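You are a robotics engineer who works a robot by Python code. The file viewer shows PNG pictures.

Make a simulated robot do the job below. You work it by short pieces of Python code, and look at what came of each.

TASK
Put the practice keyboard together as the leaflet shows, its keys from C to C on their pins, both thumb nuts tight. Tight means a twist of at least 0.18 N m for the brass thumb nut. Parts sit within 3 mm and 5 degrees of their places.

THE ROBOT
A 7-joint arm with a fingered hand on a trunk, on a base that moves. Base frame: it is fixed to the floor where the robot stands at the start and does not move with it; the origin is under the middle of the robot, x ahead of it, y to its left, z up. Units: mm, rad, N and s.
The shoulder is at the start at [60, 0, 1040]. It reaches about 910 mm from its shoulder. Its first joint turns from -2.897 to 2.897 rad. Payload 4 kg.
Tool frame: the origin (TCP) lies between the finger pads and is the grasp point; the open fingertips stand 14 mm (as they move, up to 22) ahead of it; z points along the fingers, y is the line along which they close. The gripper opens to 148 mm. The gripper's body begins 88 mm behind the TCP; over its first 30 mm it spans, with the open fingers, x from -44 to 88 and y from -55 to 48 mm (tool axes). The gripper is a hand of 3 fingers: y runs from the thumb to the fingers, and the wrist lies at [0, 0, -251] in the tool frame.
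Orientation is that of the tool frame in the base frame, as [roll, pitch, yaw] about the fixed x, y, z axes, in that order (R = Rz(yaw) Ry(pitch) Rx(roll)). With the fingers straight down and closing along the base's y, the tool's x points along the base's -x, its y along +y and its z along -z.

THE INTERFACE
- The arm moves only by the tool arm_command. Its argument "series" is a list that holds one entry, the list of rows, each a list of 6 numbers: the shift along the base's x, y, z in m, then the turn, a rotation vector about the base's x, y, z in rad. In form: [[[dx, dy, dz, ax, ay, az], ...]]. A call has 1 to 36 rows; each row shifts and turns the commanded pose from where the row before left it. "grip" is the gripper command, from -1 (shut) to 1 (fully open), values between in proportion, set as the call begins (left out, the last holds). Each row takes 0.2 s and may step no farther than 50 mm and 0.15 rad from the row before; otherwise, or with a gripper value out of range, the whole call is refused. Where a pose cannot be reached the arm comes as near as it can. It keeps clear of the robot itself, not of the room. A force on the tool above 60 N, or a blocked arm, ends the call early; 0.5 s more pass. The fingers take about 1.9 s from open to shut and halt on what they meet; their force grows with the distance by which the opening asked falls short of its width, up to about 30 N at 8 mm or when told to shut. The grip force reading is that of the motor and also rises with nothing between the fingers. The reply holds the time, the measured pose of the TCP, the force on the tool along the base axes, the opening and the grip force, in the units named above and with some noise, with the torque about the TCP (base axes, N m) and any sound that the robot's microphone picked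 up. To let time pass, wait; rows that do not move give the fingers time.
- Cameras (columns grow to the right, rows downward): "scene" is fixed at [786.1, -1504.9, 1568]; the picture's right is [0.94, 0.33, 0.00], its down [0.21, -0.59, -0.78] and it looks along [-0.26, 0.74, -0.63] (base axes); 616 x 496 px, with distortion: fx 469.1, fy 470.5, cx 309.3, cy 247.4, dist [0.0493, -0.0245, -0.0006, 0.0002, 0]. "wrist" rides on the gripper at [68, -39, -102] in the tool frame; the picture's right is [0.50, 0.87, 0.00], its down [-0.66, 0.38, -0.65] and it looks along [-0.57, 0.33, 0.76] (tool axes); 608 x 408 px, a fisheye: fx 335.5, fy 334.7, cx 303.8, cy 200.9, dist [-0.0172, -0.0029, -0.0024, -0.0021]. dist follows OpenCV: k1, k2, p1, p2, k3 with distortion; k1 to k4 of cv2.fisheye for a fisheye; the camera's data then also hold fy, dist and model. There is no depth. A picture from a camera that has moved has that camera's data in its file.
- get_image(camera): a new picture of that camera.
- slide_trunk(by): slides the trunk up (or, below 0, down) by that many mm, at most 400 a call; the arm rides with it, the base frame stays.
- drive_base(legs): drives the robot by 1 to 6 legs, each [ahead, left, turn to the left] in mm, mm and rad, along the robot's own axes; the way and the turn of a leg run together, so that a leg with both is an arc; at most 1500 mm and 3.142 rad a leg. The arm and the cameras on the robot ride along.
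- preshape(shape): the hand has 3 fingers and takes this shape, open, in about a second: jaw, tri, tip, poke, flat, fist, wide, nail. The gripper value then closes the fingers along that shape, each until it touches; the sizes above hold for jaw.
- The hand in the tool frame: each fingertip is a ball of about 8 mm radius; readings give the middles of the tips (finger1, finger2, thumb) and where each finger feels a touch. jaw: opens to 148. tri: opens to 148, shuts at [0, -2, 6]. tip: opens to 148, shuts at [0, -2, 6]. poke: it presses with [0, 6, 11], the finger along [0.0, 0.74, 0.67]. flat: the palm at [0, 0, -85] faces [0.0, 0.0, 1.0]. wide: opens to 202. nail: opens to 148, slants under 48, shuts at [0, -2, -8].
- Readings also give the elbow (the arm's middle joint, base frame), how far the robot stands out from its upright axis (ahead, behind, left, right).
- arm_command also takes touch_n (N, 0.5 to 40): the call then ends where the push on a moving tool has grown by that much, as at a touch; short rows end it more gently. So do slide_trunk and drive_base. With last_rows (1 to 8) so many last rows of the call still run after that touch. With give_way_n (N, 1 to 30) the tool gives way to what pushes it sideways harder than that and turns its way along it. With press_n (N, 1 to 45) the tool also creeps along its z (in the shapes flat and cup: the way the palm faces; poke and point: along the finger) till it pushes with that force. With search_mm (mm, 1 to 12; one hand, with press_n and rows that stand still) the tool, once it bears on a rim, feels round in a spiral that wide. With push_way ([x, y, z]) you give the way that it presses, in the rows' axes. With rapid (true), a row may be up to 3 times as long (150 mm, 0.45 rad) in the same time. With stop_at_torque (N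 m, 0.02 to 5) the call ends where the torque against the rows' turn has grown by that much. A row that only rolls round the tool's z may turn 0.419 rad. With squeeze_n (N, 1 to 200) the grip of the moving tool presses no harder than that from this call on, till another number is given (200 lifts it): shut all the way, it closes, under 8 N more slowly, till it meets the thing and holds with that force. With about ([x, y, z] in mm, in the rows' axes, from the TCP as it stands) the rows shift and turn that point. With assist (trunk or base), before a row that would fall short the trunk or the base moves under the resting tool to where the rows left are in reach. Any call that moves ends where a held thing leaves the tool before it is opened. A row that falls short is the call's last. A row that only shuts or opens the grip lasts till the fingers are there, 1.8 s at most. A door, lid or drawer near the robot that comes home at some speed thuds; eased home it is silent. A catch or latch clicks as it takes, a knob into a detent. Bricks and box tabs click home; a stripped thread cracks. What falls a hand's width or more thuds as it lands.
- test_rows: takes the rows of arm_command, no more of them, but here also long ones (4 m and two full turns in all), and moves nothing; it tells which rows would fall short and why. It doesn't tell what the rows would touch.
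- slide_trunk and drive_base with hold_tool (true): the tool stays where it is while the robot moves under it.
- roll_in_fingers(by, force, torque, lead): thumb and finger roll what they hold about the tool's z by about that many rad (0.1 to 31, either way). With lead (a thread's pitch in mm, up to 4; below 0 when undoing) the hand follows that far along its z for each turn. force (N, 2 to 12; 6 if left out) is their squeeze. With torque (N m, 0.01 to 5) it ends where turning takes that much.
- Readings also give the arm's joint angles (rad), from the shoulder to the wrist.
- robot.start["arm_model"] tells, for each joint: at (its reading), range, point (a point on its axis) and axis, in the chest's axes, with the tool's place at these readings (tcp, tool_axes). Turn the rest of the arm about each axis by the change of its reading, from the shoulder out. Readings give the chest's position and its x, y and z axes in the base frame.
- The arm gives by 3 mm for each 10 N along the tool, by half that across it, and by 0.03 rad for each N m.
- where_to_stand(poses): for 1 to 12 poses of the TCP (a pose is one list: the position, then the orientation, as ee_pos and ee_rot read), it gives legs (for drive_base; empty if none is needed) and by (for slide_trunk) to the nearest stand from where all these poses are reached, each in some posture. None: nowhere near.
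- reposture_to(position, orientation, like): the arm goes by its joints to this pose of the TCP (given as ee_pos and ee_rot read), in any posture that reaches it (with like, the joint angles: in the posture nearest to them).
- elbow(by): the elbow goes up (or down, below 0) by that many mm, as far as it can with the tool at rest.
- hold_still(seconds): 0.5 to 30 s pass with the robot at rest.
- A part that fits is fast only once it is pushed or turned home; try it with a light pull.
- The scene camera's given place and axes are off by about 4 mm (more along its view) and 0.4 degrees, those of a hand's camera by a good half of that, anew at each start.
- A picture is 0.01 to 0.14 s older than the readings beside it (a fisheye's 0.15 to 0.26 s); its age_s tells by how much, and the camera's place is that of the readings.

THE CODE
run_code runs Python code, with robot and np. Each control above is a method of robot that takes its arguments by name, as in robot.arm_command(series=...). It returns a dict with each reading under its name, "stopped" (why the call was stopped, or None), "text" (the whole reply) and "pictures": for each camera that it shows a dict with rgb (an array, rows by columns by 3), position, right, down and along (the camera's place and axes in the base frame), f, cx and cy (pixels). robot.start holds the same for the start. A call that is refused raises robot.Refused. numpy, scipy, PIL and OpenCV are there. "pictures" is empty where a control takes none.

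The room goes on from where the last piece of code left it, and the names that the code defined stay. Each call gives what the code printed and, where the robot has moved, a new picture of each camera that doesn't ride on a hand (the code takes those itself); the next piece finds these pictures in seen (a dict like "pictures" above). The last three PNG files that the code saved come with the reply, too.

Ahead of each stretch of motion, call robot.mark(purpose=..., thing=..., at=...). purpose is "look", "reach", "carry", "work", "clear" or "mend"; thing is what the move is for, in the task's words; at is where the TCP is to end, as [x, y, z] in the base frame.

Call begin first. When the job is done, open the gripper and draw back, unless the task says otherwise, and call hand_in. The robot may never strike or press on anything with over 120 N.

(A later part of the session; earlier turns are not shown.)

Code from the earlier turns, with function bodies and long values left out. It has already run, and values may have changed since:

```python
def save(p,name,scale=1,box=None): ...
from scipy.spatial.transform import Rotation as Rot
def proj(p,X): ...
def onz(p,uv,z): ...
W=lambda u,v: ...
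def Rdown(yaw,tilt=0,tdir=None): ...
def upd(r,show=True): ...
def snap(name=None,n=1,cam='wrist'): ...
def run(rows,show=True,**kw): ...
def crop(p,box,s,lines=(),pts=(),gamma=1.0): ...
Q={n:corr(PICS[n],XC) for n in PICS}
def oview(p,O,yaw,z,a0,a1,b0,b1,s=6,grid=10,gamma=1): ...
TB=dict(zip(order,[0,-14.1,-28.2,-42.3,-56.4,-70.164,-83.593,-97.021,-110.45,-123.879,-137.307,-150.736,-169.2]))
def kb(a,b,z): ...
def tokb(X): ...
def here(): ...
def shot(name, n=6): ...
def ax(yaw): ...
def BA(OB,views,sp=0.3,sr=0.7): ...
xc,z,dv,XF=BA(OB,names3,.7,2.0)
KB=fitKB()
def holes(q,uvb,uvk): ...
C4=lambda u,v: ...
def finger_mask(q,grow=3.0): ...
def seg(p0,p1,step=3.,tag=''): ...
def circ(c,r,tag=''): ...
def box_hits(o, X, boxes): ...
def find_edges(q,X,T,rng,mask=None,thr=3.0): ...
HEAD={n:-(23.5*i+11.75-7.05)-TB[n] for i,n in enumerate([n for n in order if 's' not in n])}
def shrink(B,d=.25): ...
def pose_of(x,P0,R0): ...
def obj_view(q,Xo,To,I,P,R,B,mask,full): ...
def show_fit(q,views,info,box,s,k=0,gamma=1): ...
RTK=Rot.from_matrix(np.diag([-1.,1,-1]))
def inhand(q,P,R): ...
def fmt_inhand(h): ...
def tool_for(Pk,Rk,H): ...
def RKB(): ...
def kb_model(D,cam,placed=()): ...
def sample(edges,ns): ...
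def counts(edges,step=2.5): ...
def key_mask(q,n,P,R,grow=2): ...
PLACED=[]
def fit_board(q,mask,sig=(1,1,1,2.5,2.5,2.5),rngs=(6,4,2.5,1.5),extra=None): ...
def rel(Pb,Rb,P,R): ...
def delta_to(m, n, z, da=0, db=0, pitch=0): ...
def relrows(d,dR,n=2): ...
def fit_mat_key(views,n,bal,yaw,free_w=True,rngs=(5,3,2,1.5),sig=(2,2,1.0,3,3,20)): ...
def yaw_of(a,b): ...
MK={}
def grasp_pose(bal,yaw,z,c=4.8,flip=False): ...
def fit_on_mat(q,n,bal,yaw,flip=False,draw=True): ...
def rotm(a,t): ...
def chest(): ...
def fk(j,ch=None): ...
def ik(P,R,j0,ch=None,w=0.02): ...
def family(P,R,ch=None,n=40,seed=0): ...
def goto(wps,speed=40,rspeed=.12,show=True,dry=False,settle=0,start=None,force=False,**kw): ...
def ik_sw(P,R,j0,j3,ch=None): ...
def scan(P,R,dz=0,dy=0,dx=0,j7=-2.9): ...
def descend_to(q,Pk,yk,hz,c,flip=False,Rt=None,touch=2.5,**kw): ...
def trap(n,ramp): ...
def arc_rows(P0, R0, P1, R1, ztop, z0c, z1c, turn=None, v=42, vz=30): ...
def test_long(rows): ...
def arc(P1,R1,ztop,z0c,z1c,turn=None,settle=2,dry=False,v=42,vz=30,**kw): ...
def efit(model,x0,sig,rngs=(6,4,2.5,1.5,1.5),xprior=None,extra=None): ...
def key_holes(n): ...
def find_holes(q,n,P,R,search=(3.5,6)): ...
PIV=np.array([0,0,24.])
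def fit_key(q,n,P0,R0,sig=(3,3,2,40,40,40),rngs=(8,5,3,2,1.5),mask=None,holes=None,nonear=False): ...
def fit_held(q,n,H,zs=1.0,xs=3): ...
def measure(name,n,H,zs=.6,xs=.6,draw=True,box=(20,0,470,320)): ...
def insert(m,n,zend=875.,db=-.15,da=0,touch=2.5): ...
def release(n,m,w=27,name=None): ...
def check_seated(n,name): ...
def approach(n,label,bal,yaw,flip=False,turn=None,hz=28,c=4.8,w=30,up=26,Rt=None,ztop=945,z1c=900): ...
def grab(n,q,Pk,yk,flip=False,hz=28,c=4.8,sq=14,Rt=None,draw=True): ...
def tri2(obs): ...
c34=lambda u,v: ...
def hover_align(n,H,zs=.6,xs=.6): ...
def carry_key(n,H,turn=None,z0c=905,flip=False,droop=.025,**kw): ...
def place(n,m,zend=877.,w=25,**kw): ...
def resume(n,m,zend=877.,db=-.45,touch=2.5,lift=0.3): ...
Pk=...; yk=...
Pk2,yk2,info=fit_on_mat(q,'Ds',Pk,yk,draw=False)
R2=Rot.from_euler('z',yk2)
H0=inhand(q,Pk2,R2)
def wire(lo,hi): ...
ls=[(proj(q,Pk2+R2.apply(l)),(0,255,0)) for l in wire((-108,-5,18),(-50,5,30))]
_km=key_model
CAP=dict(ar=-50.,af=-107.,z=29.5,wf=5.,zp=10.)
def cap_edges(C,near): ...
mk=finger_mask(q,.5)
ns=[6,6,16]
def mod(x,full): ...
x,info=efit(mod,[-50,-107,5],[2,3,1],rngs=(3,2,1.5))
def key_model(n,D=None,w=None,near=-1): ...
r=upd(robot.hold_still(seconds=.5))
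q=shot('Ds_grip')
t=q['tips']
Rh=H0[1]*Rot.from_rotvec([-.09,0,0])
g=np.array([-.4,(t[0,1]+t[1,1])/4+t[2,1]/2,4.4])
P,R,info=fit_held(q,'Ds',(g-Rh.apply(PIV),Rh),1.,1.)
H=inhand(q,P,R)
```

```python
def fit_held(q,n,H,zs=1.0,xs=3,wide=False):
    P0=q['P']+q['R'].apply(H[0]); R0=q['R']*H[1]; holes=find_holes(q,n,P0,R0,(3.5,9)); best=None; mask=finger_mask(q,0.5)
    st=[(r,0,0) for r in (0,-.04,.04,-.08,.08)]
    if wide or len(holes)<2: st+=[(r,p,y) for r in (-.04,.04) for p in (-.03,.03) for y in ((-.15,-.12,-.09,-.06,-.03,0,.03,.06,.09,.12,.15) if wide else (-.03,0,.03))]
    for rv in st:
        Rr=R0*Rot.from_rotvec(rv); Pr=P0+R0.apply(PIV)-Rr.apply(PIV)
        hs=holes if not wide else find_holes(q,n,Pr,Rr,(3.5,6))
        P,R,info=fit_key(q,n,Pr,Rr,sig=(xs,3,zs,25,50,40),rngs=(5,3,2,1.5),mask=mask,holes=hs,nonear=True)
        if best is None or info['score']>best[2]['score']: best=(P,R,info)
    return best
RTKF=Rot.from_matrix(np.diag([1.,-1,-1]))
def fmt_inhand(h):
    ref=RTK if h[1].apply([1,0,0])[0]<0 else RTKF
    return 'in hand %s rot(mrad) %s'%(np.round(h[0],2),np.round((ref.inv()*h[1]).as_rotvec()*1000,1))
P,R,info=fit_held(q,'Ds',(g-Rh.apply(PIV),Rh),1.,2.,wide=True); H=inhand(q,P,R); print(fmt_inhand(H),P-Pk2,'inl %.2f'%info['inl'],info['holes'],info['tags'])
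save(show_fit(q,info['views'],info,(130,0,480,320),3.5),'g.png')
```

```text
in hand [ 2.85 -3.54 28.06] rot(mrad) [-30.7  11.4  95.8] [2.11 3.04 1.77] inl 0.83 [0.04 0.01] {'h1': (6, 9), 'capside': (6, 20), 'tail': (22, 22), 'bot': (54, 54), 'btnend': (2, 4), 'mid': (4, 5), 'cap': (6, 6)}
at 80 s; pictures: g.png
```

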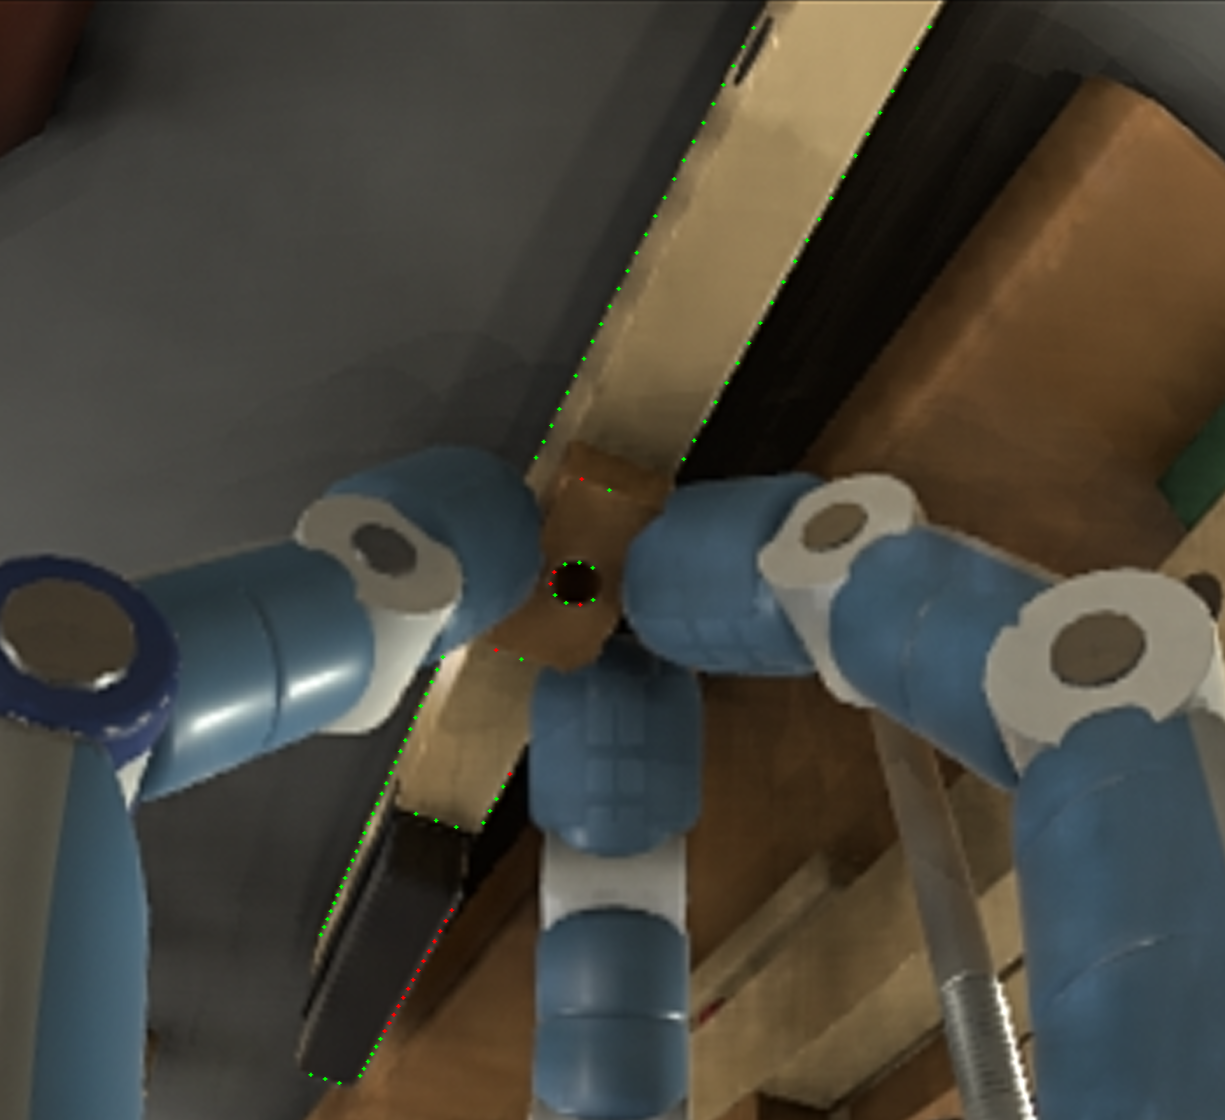

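```python
Hh=carry_key('Ds',H,z0c=918,droop=.02,squeeze_n=13)
m=measure('Ds_hov','Ds',Hh,.7,.7,box=(100,0,608,380)); print(m['ik']['tags'],m['ib']['sd'])
```

```text
{'t': 82.6, 'stopped': None, 'ee_pos': [517.4, -613.9, 926.6], 'ee_rot': [-3.105, -0.02, -0.213], 'wrist_force': [-0.4, 0.3, -1.0], 'moment': [0.01, -0.01, 0.02], 'width': 15.3, 'gripper_force': 12.9}
rows 13 err [ 1.43  1.09 -2.79] [5.9 8.6 2.6] j [-0.045, 0.314, -0.33, 1.937, 0.18, 0.899, 1.29] tips [[10.2, 6.1, 3.7], [-10.3, 7.0, 4.4], [1.1, -16.3, 6.4]] [[9.5, 0.4, 3.7], [-9.4, 2.4, 8.2], [-0.2, -10.1, 5.7]]
in hand [ 2.06 -5.3  28.52] rot(mrad) [ 5.3 62.6 88.6] key inl 0.80/117 holes [-0.05 -0.01] board inl 0.74/362 [ 0.97  0.65 -0.65 -1.09 -0.95 -1.15]
 bal hole [ -0.18   2.02 897.87] back hole [ -0.25   1.91 894.27] rot [44.22 39.95 -2.16]
{'h1': (5, 11), 'capside': (14, 20), 'tail': (20, 22), 'bot': (45, 47), 'btnend': (1, 5), 'mid': (6, 6), 'cap': (3, 6)} [0.2  0.33 0.19 1.3  0.86 0.87]
at 83 s; pictures: scene, m.png
```

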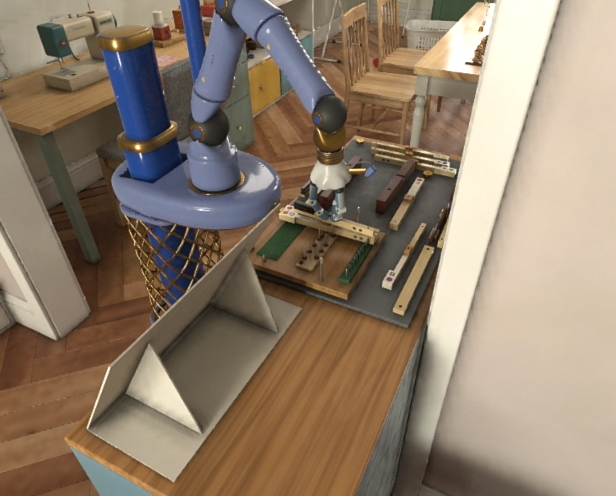

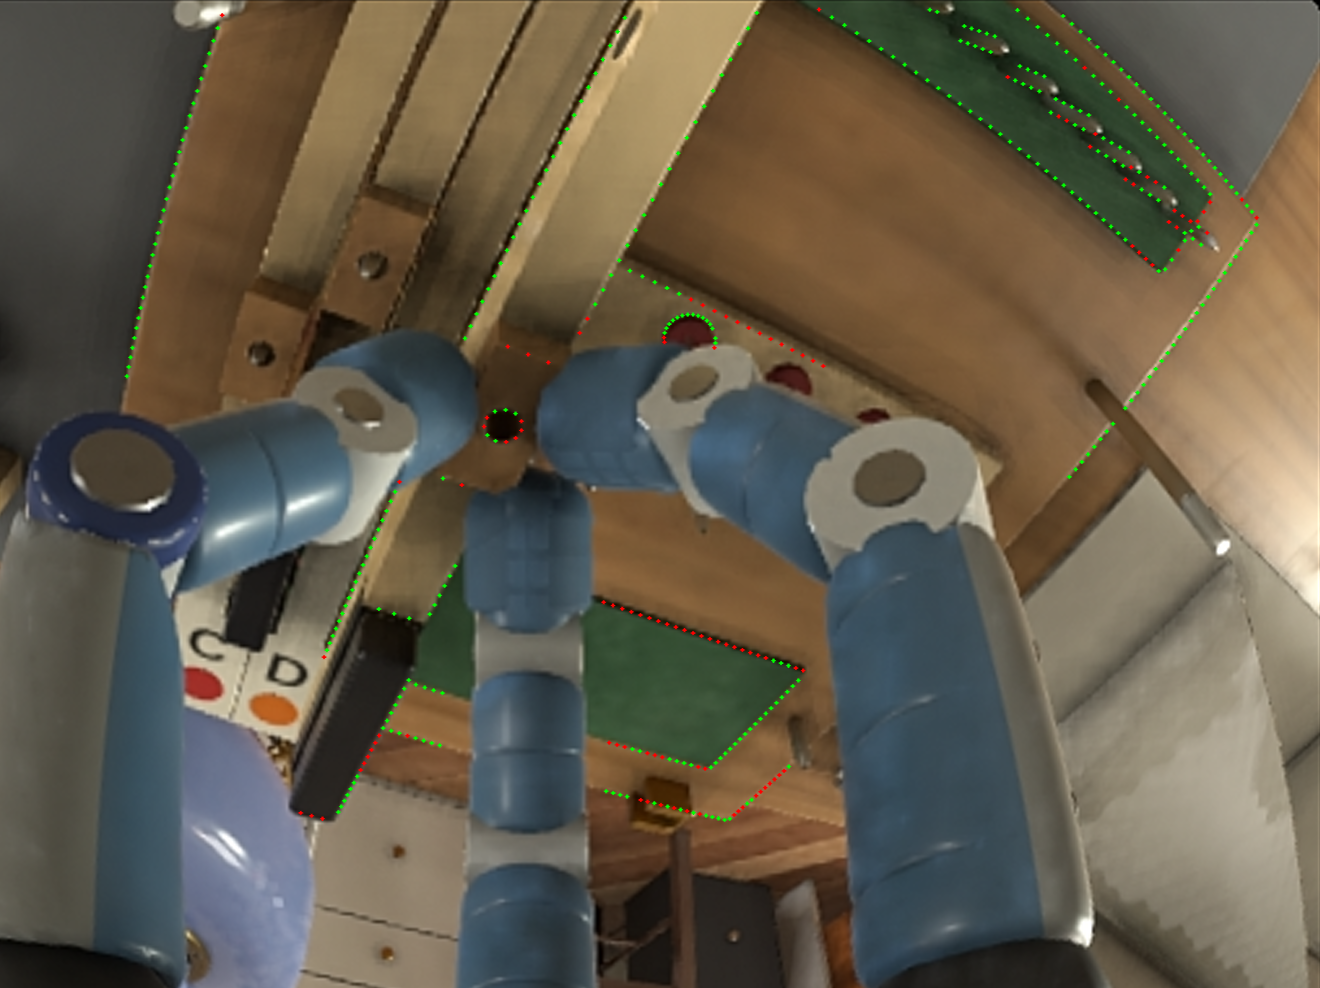

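```python
d,dR=delta_to(m,'Ds',895.8,db=-.4); run(relrows(d,dR,2)+[[0]*6]*2,show=False)
m=measure('Ds_hov2','Ds',m['H'],.4,.4,box=(100,0,608,380)); print(m['ik']['tags'],m['ib']['sd'])
```

```text
in hand [ 1.95 -5.44 28.48] rot(mrad) [ 9.  71.6 87.3] key inl 0.80/123 holes [-0.07 -0.04] board inl 0.77/365 [-0.18 -0.02 -0.22 -1.25 -1.12 -0.28]
 bal hole [  0.24  -0.79 896.28] back hole [  0.23  -1.06 895.7 ] rot [-0.22  6.51 -2.99]
{'h1': (6, 11), 'capside': (15, 20), 'tail': (18, 22), 'bot': (48, 52), 'btnend': (1, 5), 'mid': (5, 7), 'cap': (6, 6)} [0.22 0.31 0.2  1.28 0.88 0.9 ]
at 84 s; pictures: scene, m.png
```

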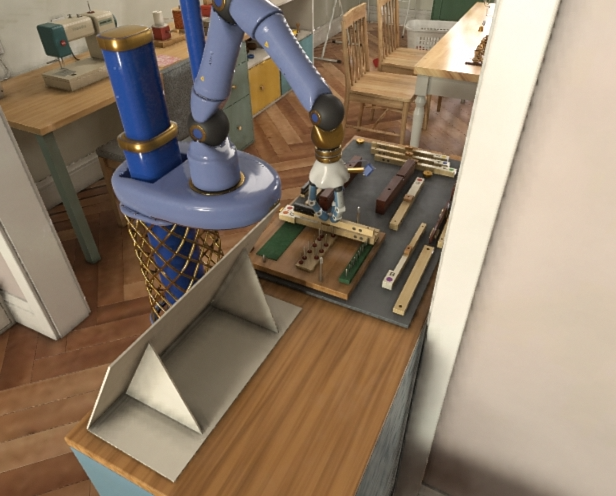

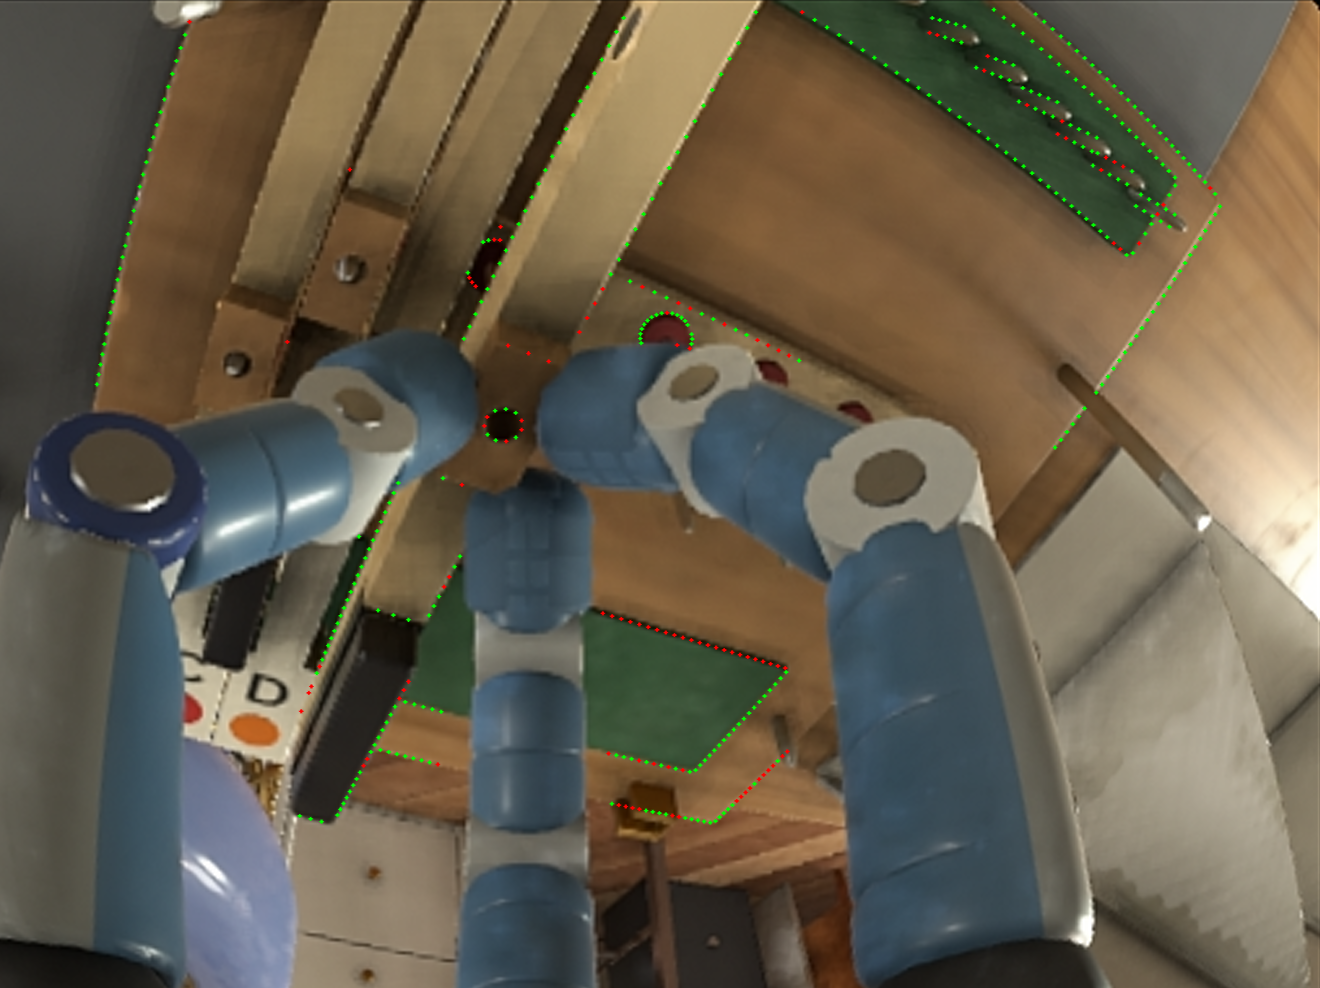

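```python
def insert(m,n,zend=877.,db=-.4,da=0,touch=2.5):
    z0=m['p'][2]; z1=min(z0-.5,895.); e1,e2=m['e1'],m['e2']; rv=m['r'].as_rotvec()
    if abs(e2[1]-e1[1])<.55 and abs(rv[1])<.015 and abs(rv[0])<.02:
        d=m['Rb'].apply([da-e1[0],db-(e1[1]*.65+e2[1]*.35),z1-z0]); dR=Rot.identity()
    else: d,dR=delta_to(m,n,z1,da,db)
    k=int(np.ceil((z1-5-zend)/4)); rows=relrows(d,dR,1)+[[0,0,-.0025,0,0,0]]*2+[[0,0,-(z1-5-zend)/k/1000,0,0,0]]*k
    r=run(rows+[[0]*6]*2,touch_n=touch); print('mean',r.get('mean force'),r.get('touch')); return r
place('Ds',m,zend=876.5)
```

```text
{'t': 85.6, 'stopped': None, 'ee_pos': [516.4, -616.7, 907.0], 'ee_rot': [3.134, -0.068, -0.211], 'wrist_force': [0.5, 0.7, -0.9], 'moment': [-0.02, -0.02, 0.03], 'width': 14.6, 'gripper_force': 13.5}
mean [-0.03, 0.18, -0.51] [[8.4, 0.0, 4.8], [-8.0, 2.1, 8.7], [0.1, -10.5, 6.2]]
in hand [ 1.33 -5.83 28.51] rot(mrad) [29.2 99.2 96.5] key inl 0.86/125 holes [-0.03 -0.05] board inl 0.71/336 [ 0.05 -0.14  0.24  1.03 -0.16  2.51]
 bal hole [ -0.    -0.44 877.25] back hole [ -0.05  -0.12 874.41] rot [19.04 31.63  3.21]
{'t': 86.8, 'stopped': None, 'ee_pos': [516.4, -616.8, 907.3], 'ee_rot': [3.134, -0.068, -0.211], 'wrist_force': [-0.1, 0.1, 0.6], 'moment': [-0.01, 0.02, -0.01], 'width': 23.6, 'gripper_force': 0.1}
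[[17.0, 10.2, 4.4], [-17.0, 10.0, 5.4], [0.4, -20.2, 6.0]] None []
seated Ds [ 1.11 -1.64  2.18] [  1.3  -11.71  -0.31] inl 0.54/87
at 87 s; pictures: scene, r.png
```

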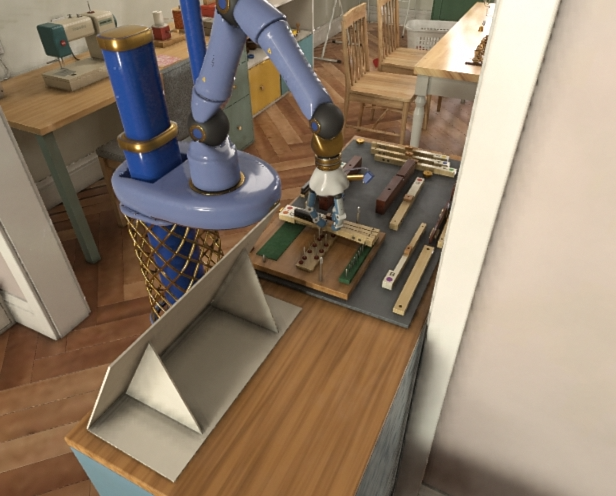

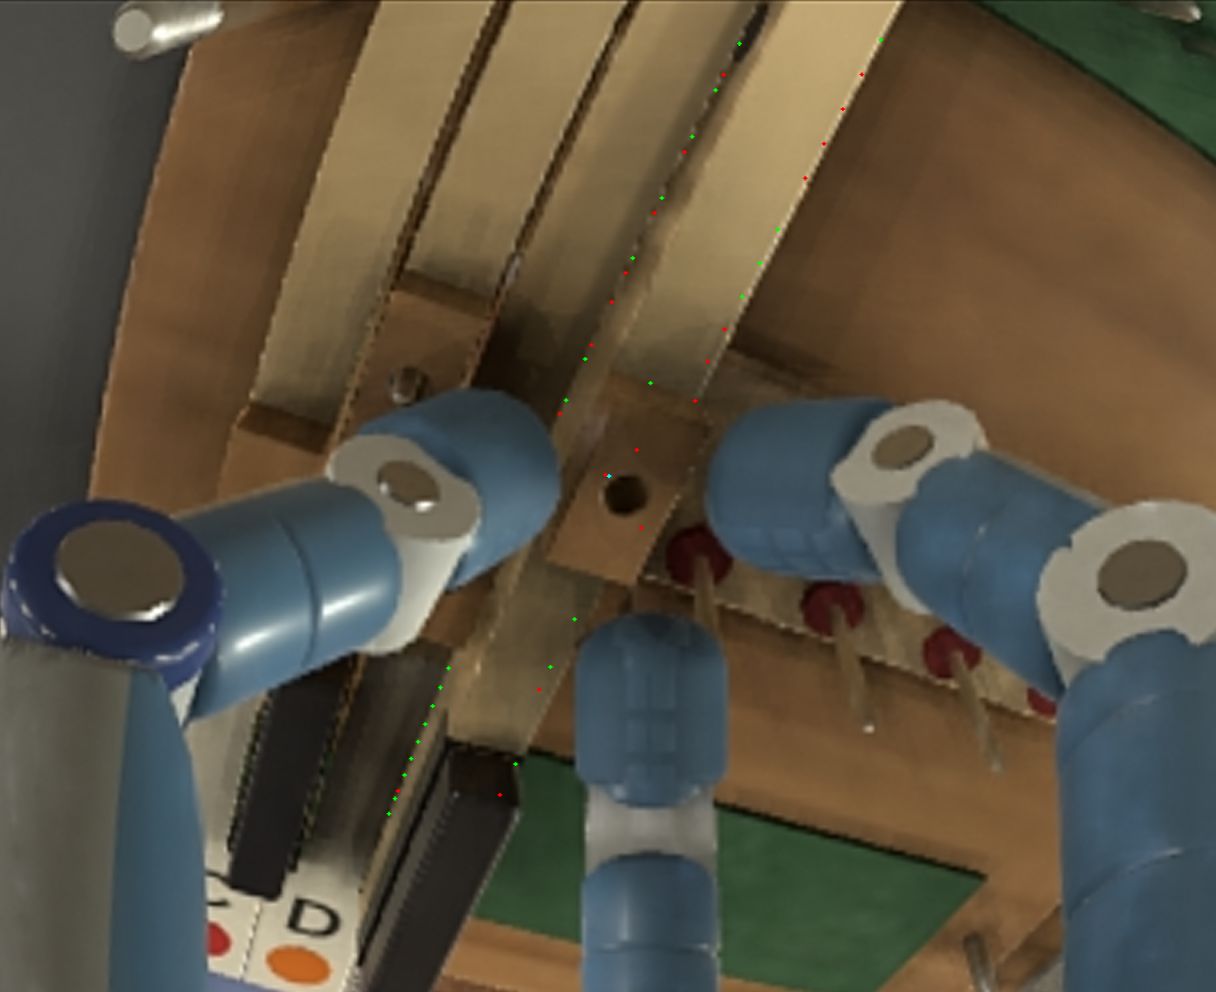

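```python
PLACED.remove('Ds')
upd(robot.hold_still(seconds=.5)); q=shot('Ds_rel2')
Pb,Rb,ib=fit_board(q,finger_mask(q)|key_mask(q,'Ds',kb(25,TB['Ds'],872),RKB(),12)); best=None
for z in (2,6,10,14):
    for pit in (0,.04,.08,.12):
        P0=Pb+Rb.apply([25,TB['Ds'],z]); R0=Rb*Rot.from_rotvec([0,pit,0])
        P,R,ik=fit_key(q,'Ds',P0,R0,sig=(1,1,4,20,40,10),rngs=(5,3,2,1.5),holes=find_holes(q,'Ds',P0,R0,(5,5)))
        if best is None or ik['score']>best[2]['score']: best=(P,R,ik)
P,R,ik=best; p,r_=rel(Pb,Rb,P,R); print(p,r_.as_rotvec()*1000,ik['inl'],'front',p+r_.apply([-108,0,0]),'back',p+r_.apply([90,0,0]))
save(show_fit(q,ik['views'],ik,(130,0,430,360),3.4,gamma=.7),'m.png')
save(crop(snap(None,8,'scene'),(270,185,400,265),11),'s.png')
```

```text
{'t': 87.3, 'stopped': None, 'ee_pos': [516.4, -616.8, 907.2], 'ee_rot': [3.134, -0.068, -0.211], 'wrist_force': [-0.2, 0.3, 0.7], 'moment': [0.01, 0.02, -0.03], 'width': 23.9, 'gripper_force': 0.1}
[ 22.58 -42.61 869.69] [ 73.11  95.36 -12.19] 0.6201117318435754 front [-84.92 -41.67 880.01] back [112.17 -43.39 861.08]
at 87 s; pictures: scene, m.png, s.png
```

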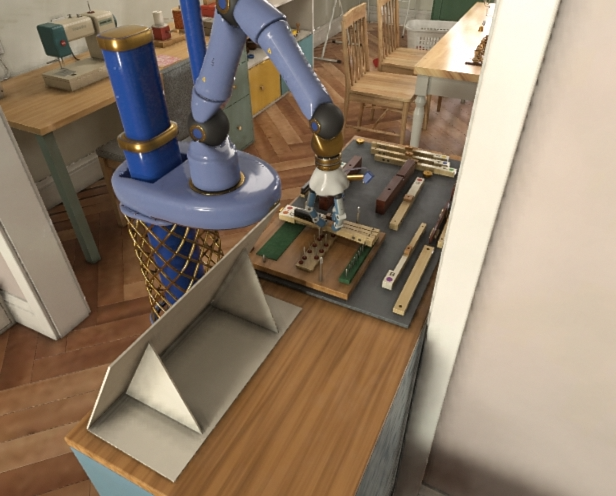

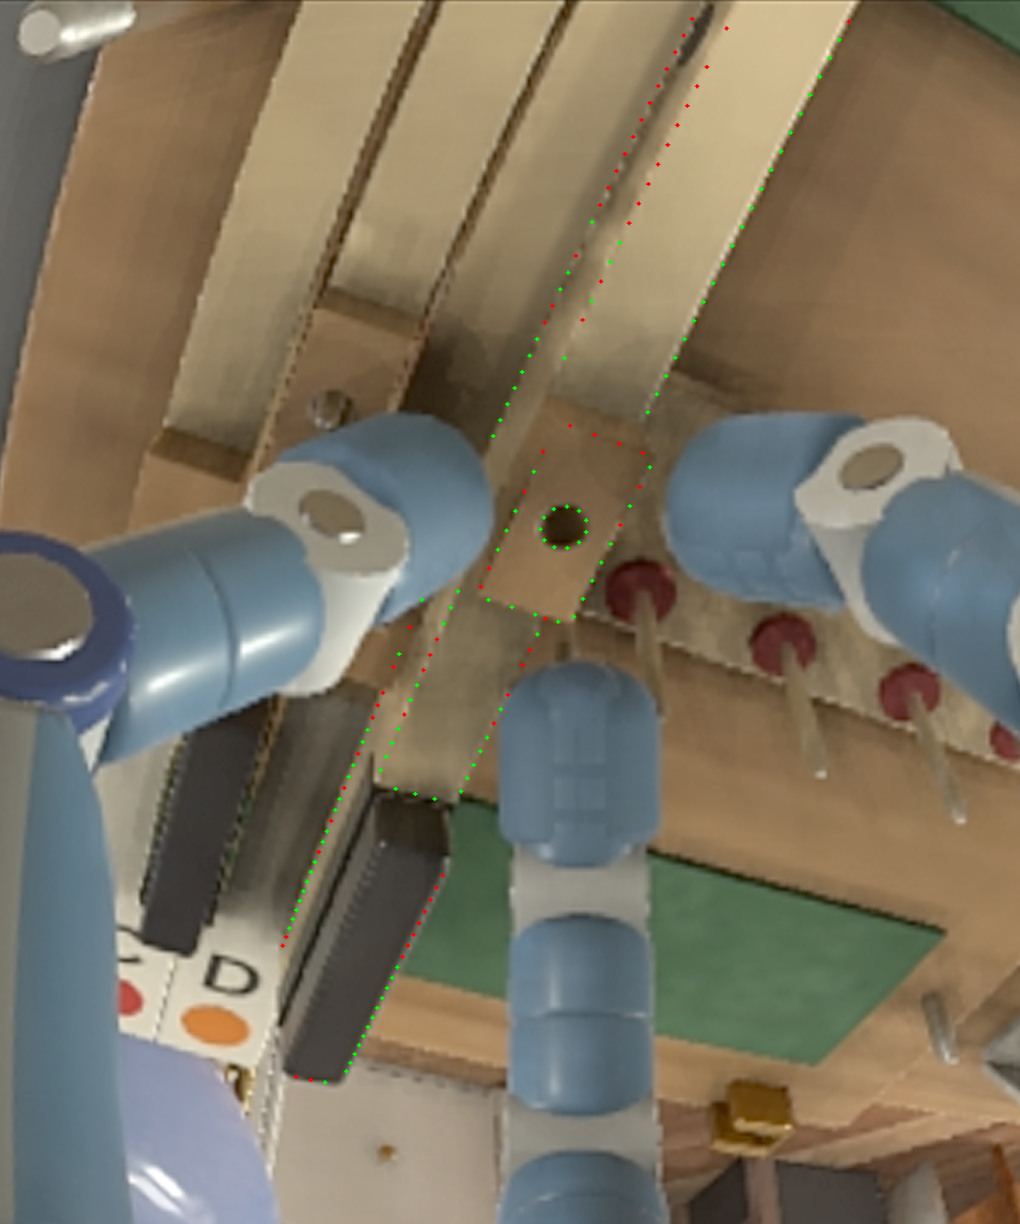

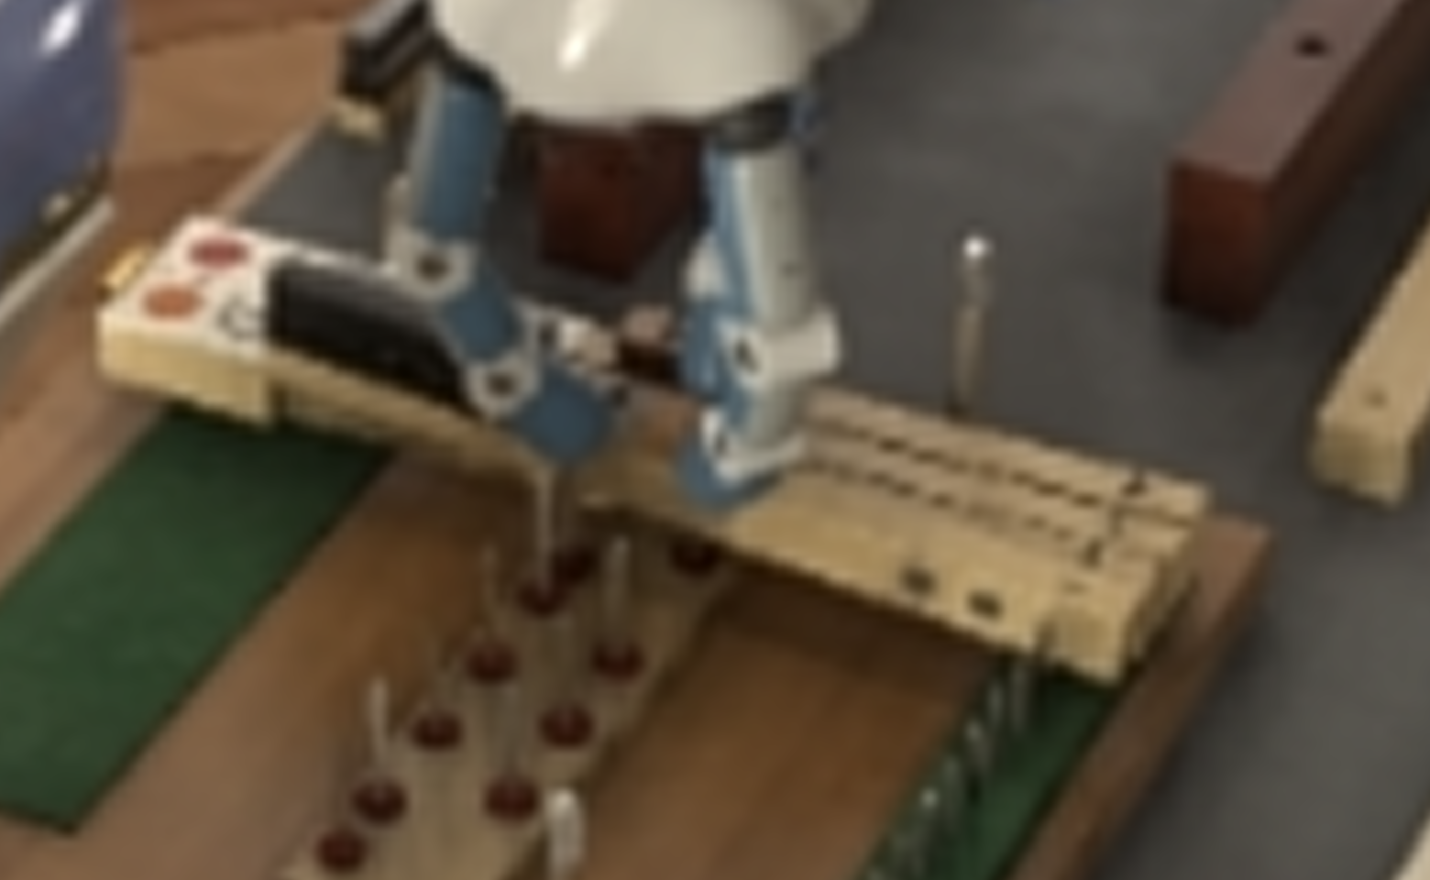

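```python
RF=Rdown(KB[2]-np.pi); th=np.array([0.4,-20.2,6.0])
def thumb_at(a,b,z): return kb(a,b,z)-RF.apply(th)
T1=thumb_at(-52,TB['Ds']-.3,922)
robot.mark(purpose='mend',thing='the D sharp key',at=thumb_at(-49,TB['Ds'],898).tolist())
P0,R0=here()
goto([(P0+[-6,0,18],R0),(T1+[8,0,3],RF),(T1,RF)],speed=25,settle=1)
dn_=kb(3.0,0,0)-kb(0,0,0)
rows=[[0,0,-.004,0,0,0]]+[[dn_[0]/7000,dn_[1]/7000,-.003,0,0,0]]*7
r=run(rows+[[0]*6]*2,touch_n=3); print(r.get('mean force'),r.get('touch'),r['fingertips'])
q=shot('Ds_press'); save(crop(q,(0,0,608,408),2.4,gamma=.8),'m.png')
save(crop(snap(None,8,'scene'),(270,185,400,265),11),'s.png')
```

```text
{'t': 88.8, 'stopped': None, 'ee_pos': [439.0, -620.4, 928.4], 'ee_rot': [3.14, -0.003, -0.123], 'wrist_force': [-0.3, -0.3, -0.6], 'moment': [0.0, -0.01, 0.0], 'width': 23.9, 'gripper_force': 0.0}
err [-0.69  1.13 -0.21] [-0.3 -2.6 -2.5] j [-0.042, 0.141, -0.368, 2.169, 0.07, 0.84, 1.211] tips [[16.5, 10.5, 5.7], [-18.2, 10.0, 5.3], [0.4, -20.2, 6.0]]
{'t': 91.1, 'stopped': None, 'ee_pos': [443.8, -622.8, 903.3], 'ee_rot': [-3.141, -0.003, -0.125], 'wrist_force': [0.9, -0.6, -0.6], 'moment': [-0.02, 0.02, -0.03], 'width': 26.2, 'gripper_force': 0.1}
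[-0.25, 0.09, 0.46] None [[16.5, 10.5, 5.7], [-18.1, 9.8, 5.8], [0.4, -20.2, 6.0]]
at 91 s; pictures: scene, m.png, s.png
```

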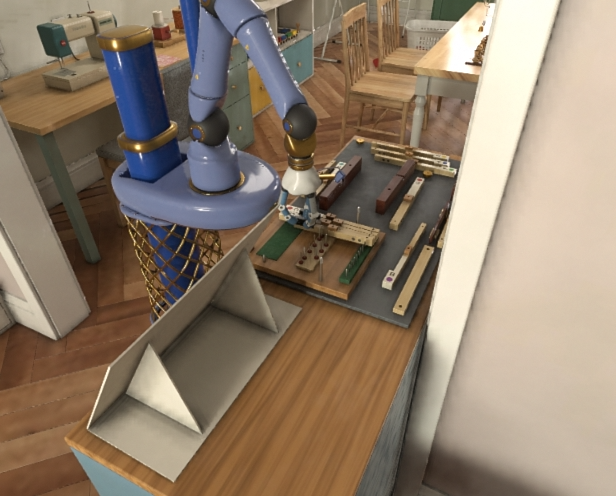

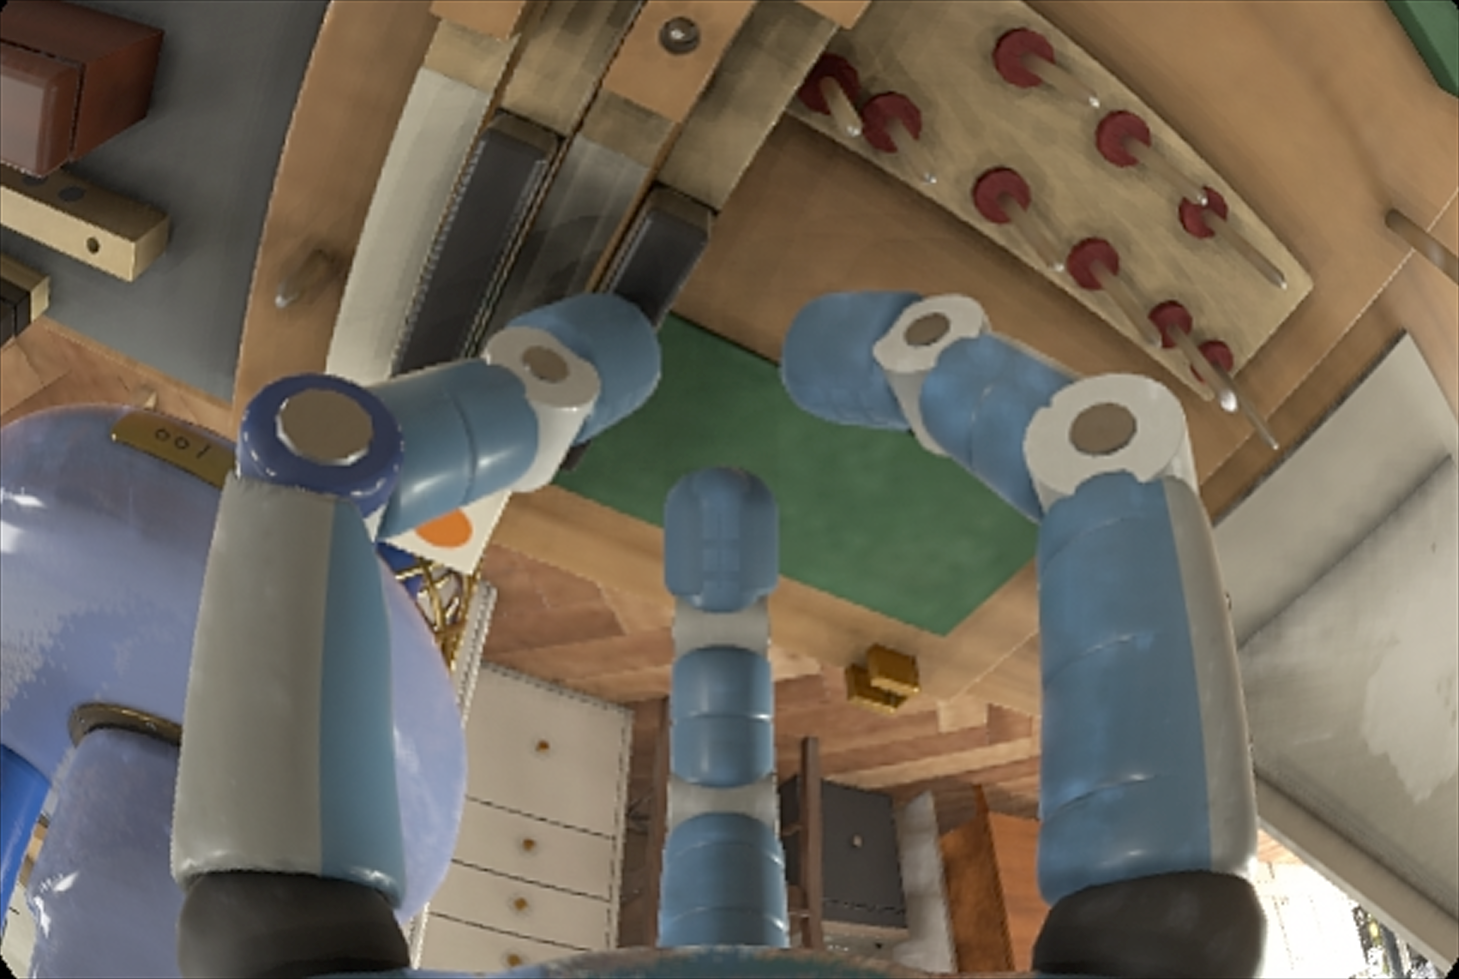

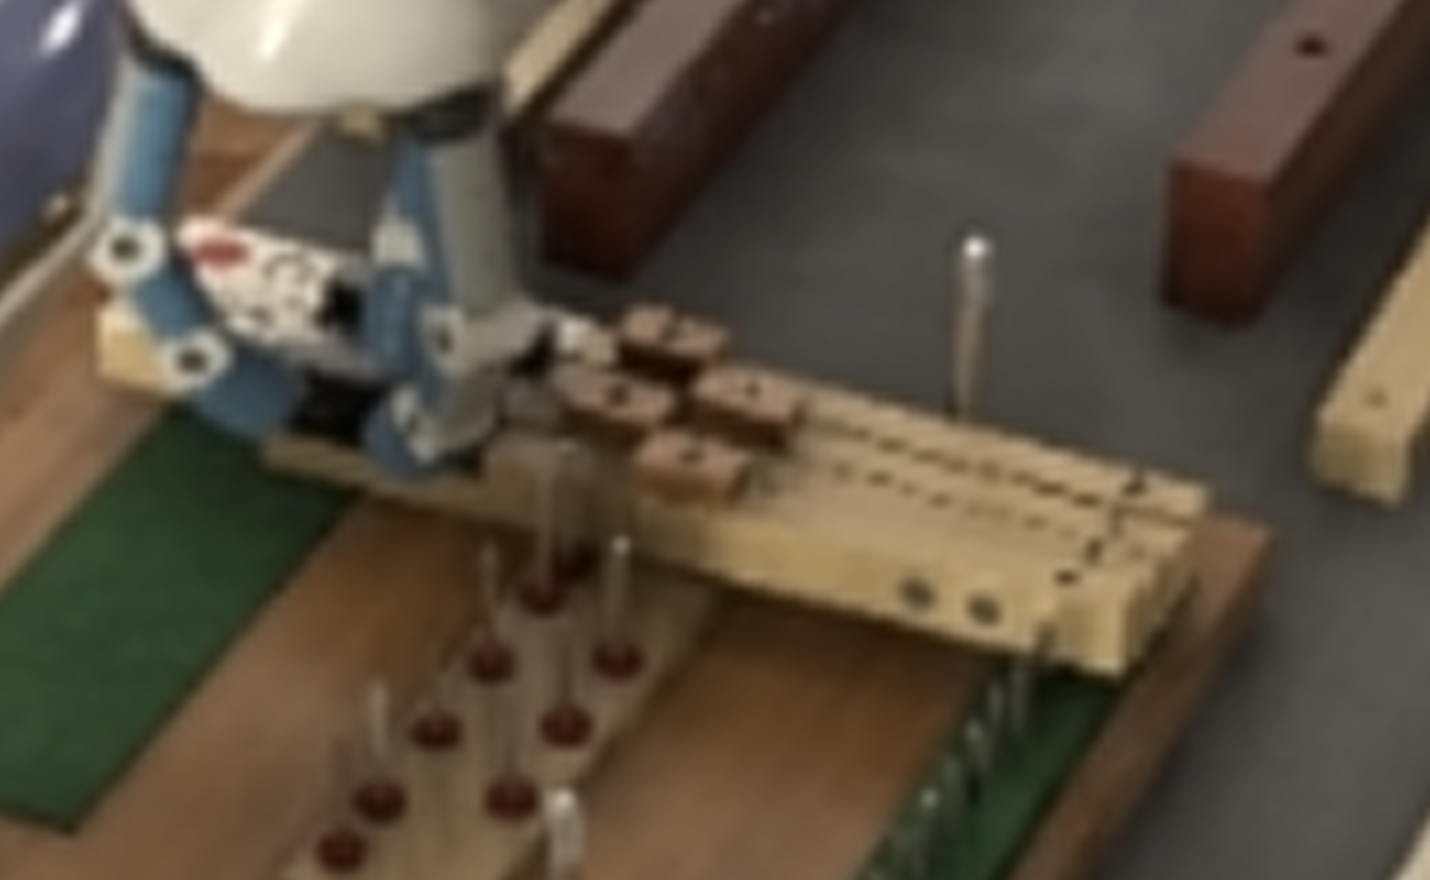

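```python
PLACED.append('Ds')
for n,b,k in [('F',(547,522),(622,438)),('A',(595,523),(676,441)),('E',None,(722,450))]:
    kk=onz(Q['start'],W(*k),849)[0]; dd=XF[n+'dot']; y=yaw_of(dd,kk); bal=dd+117*ax(y)[0]; y-=np.arcsin(-HEAD[n]/232)*1.0; MK[n]=(kk-115*ax(y)[0],y); print(n,MK[n],np.linalg.norm((kk-dd)[:2]))
    o=fit_mat_key(['start','k3c'],n,*MK[n],free_w=False)
save(oview(Q['start'],[0,0],-np.pi/2,849,0,220,450,800,4,20,.8),'t.png')
```

```text
F (array([ 624.75, -153.38,  849.  ]), np.float64(3.0487076682421947)) 248.05593859992936
F start [ 623.63 -149.07  831.21] yaw 3.021 w 12.28 +- 0.00 n 318 inl 0.81
F k3c [ 622.37 -149.24  831.19] yaw 3.019 w 12.28 +- 0.00 n 224 inl 0.75
A (array([ 604.35, -110.1 ,  849.  ]), np.float64(3.0484805569845546)) 244.94164162250604
A start [ 604.82 -107.28  831.7 ] yaw 3.022 w 12.28 +- 0.00 n 303 inl 0.80
A k3c [ 602.96 -107.19  831.13] yaw 3.022 w 12.28 +- 0.00 n 232 inl 0.72
E (array([593.29, -66.77, 849.  ]), np.float64(3.052887653601251)) 247.4768295754122
E start [593.43 -63.49 831.54] yaw 3.026 w 12.95 +- 0.00 n 238 inl 0.81
E k3c [590.7  -63.31 831.05] yaw 3.024 w 12.95 +- 0.00 n 247 inl 0.70
at 91 s; pictures: t.png
```

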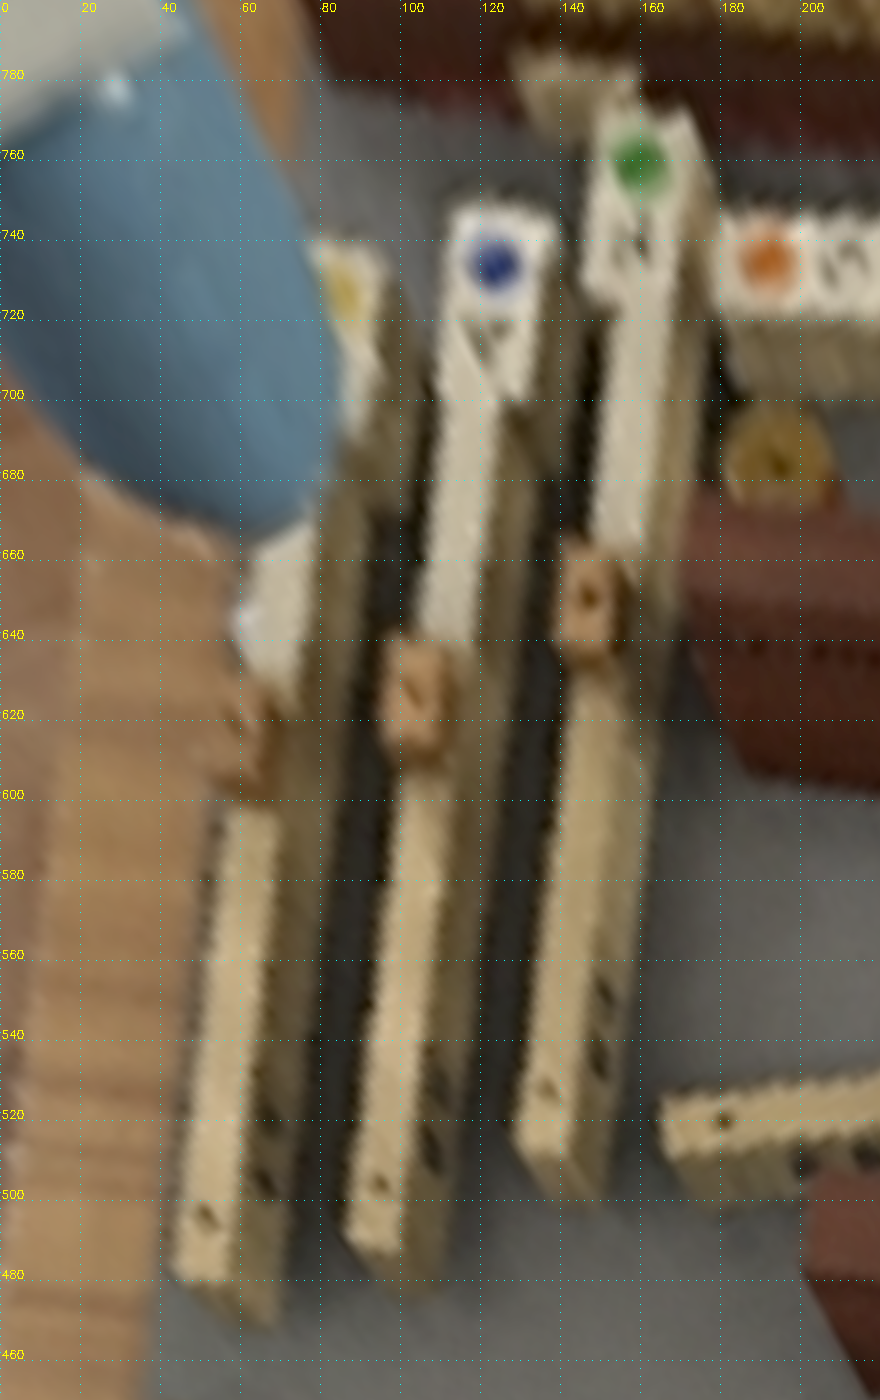

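```python
MK['E']=(np.array([610.2,-64.7]),3.023); MK['A']=(np.array([618.2,-108.7]),3.022); MK['F']=(np.array([642.2,-150.7]),3.02)
q,Pk,yk=approach('E','the E key',*MK['E'],turn=0,ztop=945,z1c=915)
```

```text
{'t': 95.8, 'stopped': None, 'ee_pos': [610.7, -67.7, 883.2], 'ee_rot': [3.139, 0.002, -0.115], 'wrist_force': [-0.3, -0.3, -0.8], 'moment': [0.0, -0.02, 0.03], 'width': 30.8, 'gripper_force': 0.1}
rows 22 err [ 1.14  1.6  -1.11] [-2.9  3.   4.9] j [-0.827, 1.094, -0.031, 0.668, 0.026, 1.382, 2.381] tips [[20.0, 12.7, 6.6], [-20.5, 11.8, 5.0], [0.4, -23.0, 5.7]] None
E on mat [610.41 -63.63 831.18] yaw 3.023 moved [0.21 1.07 0.18] inl 0.86/221 score 187
at 96 s; pictures: scene, m.png
```

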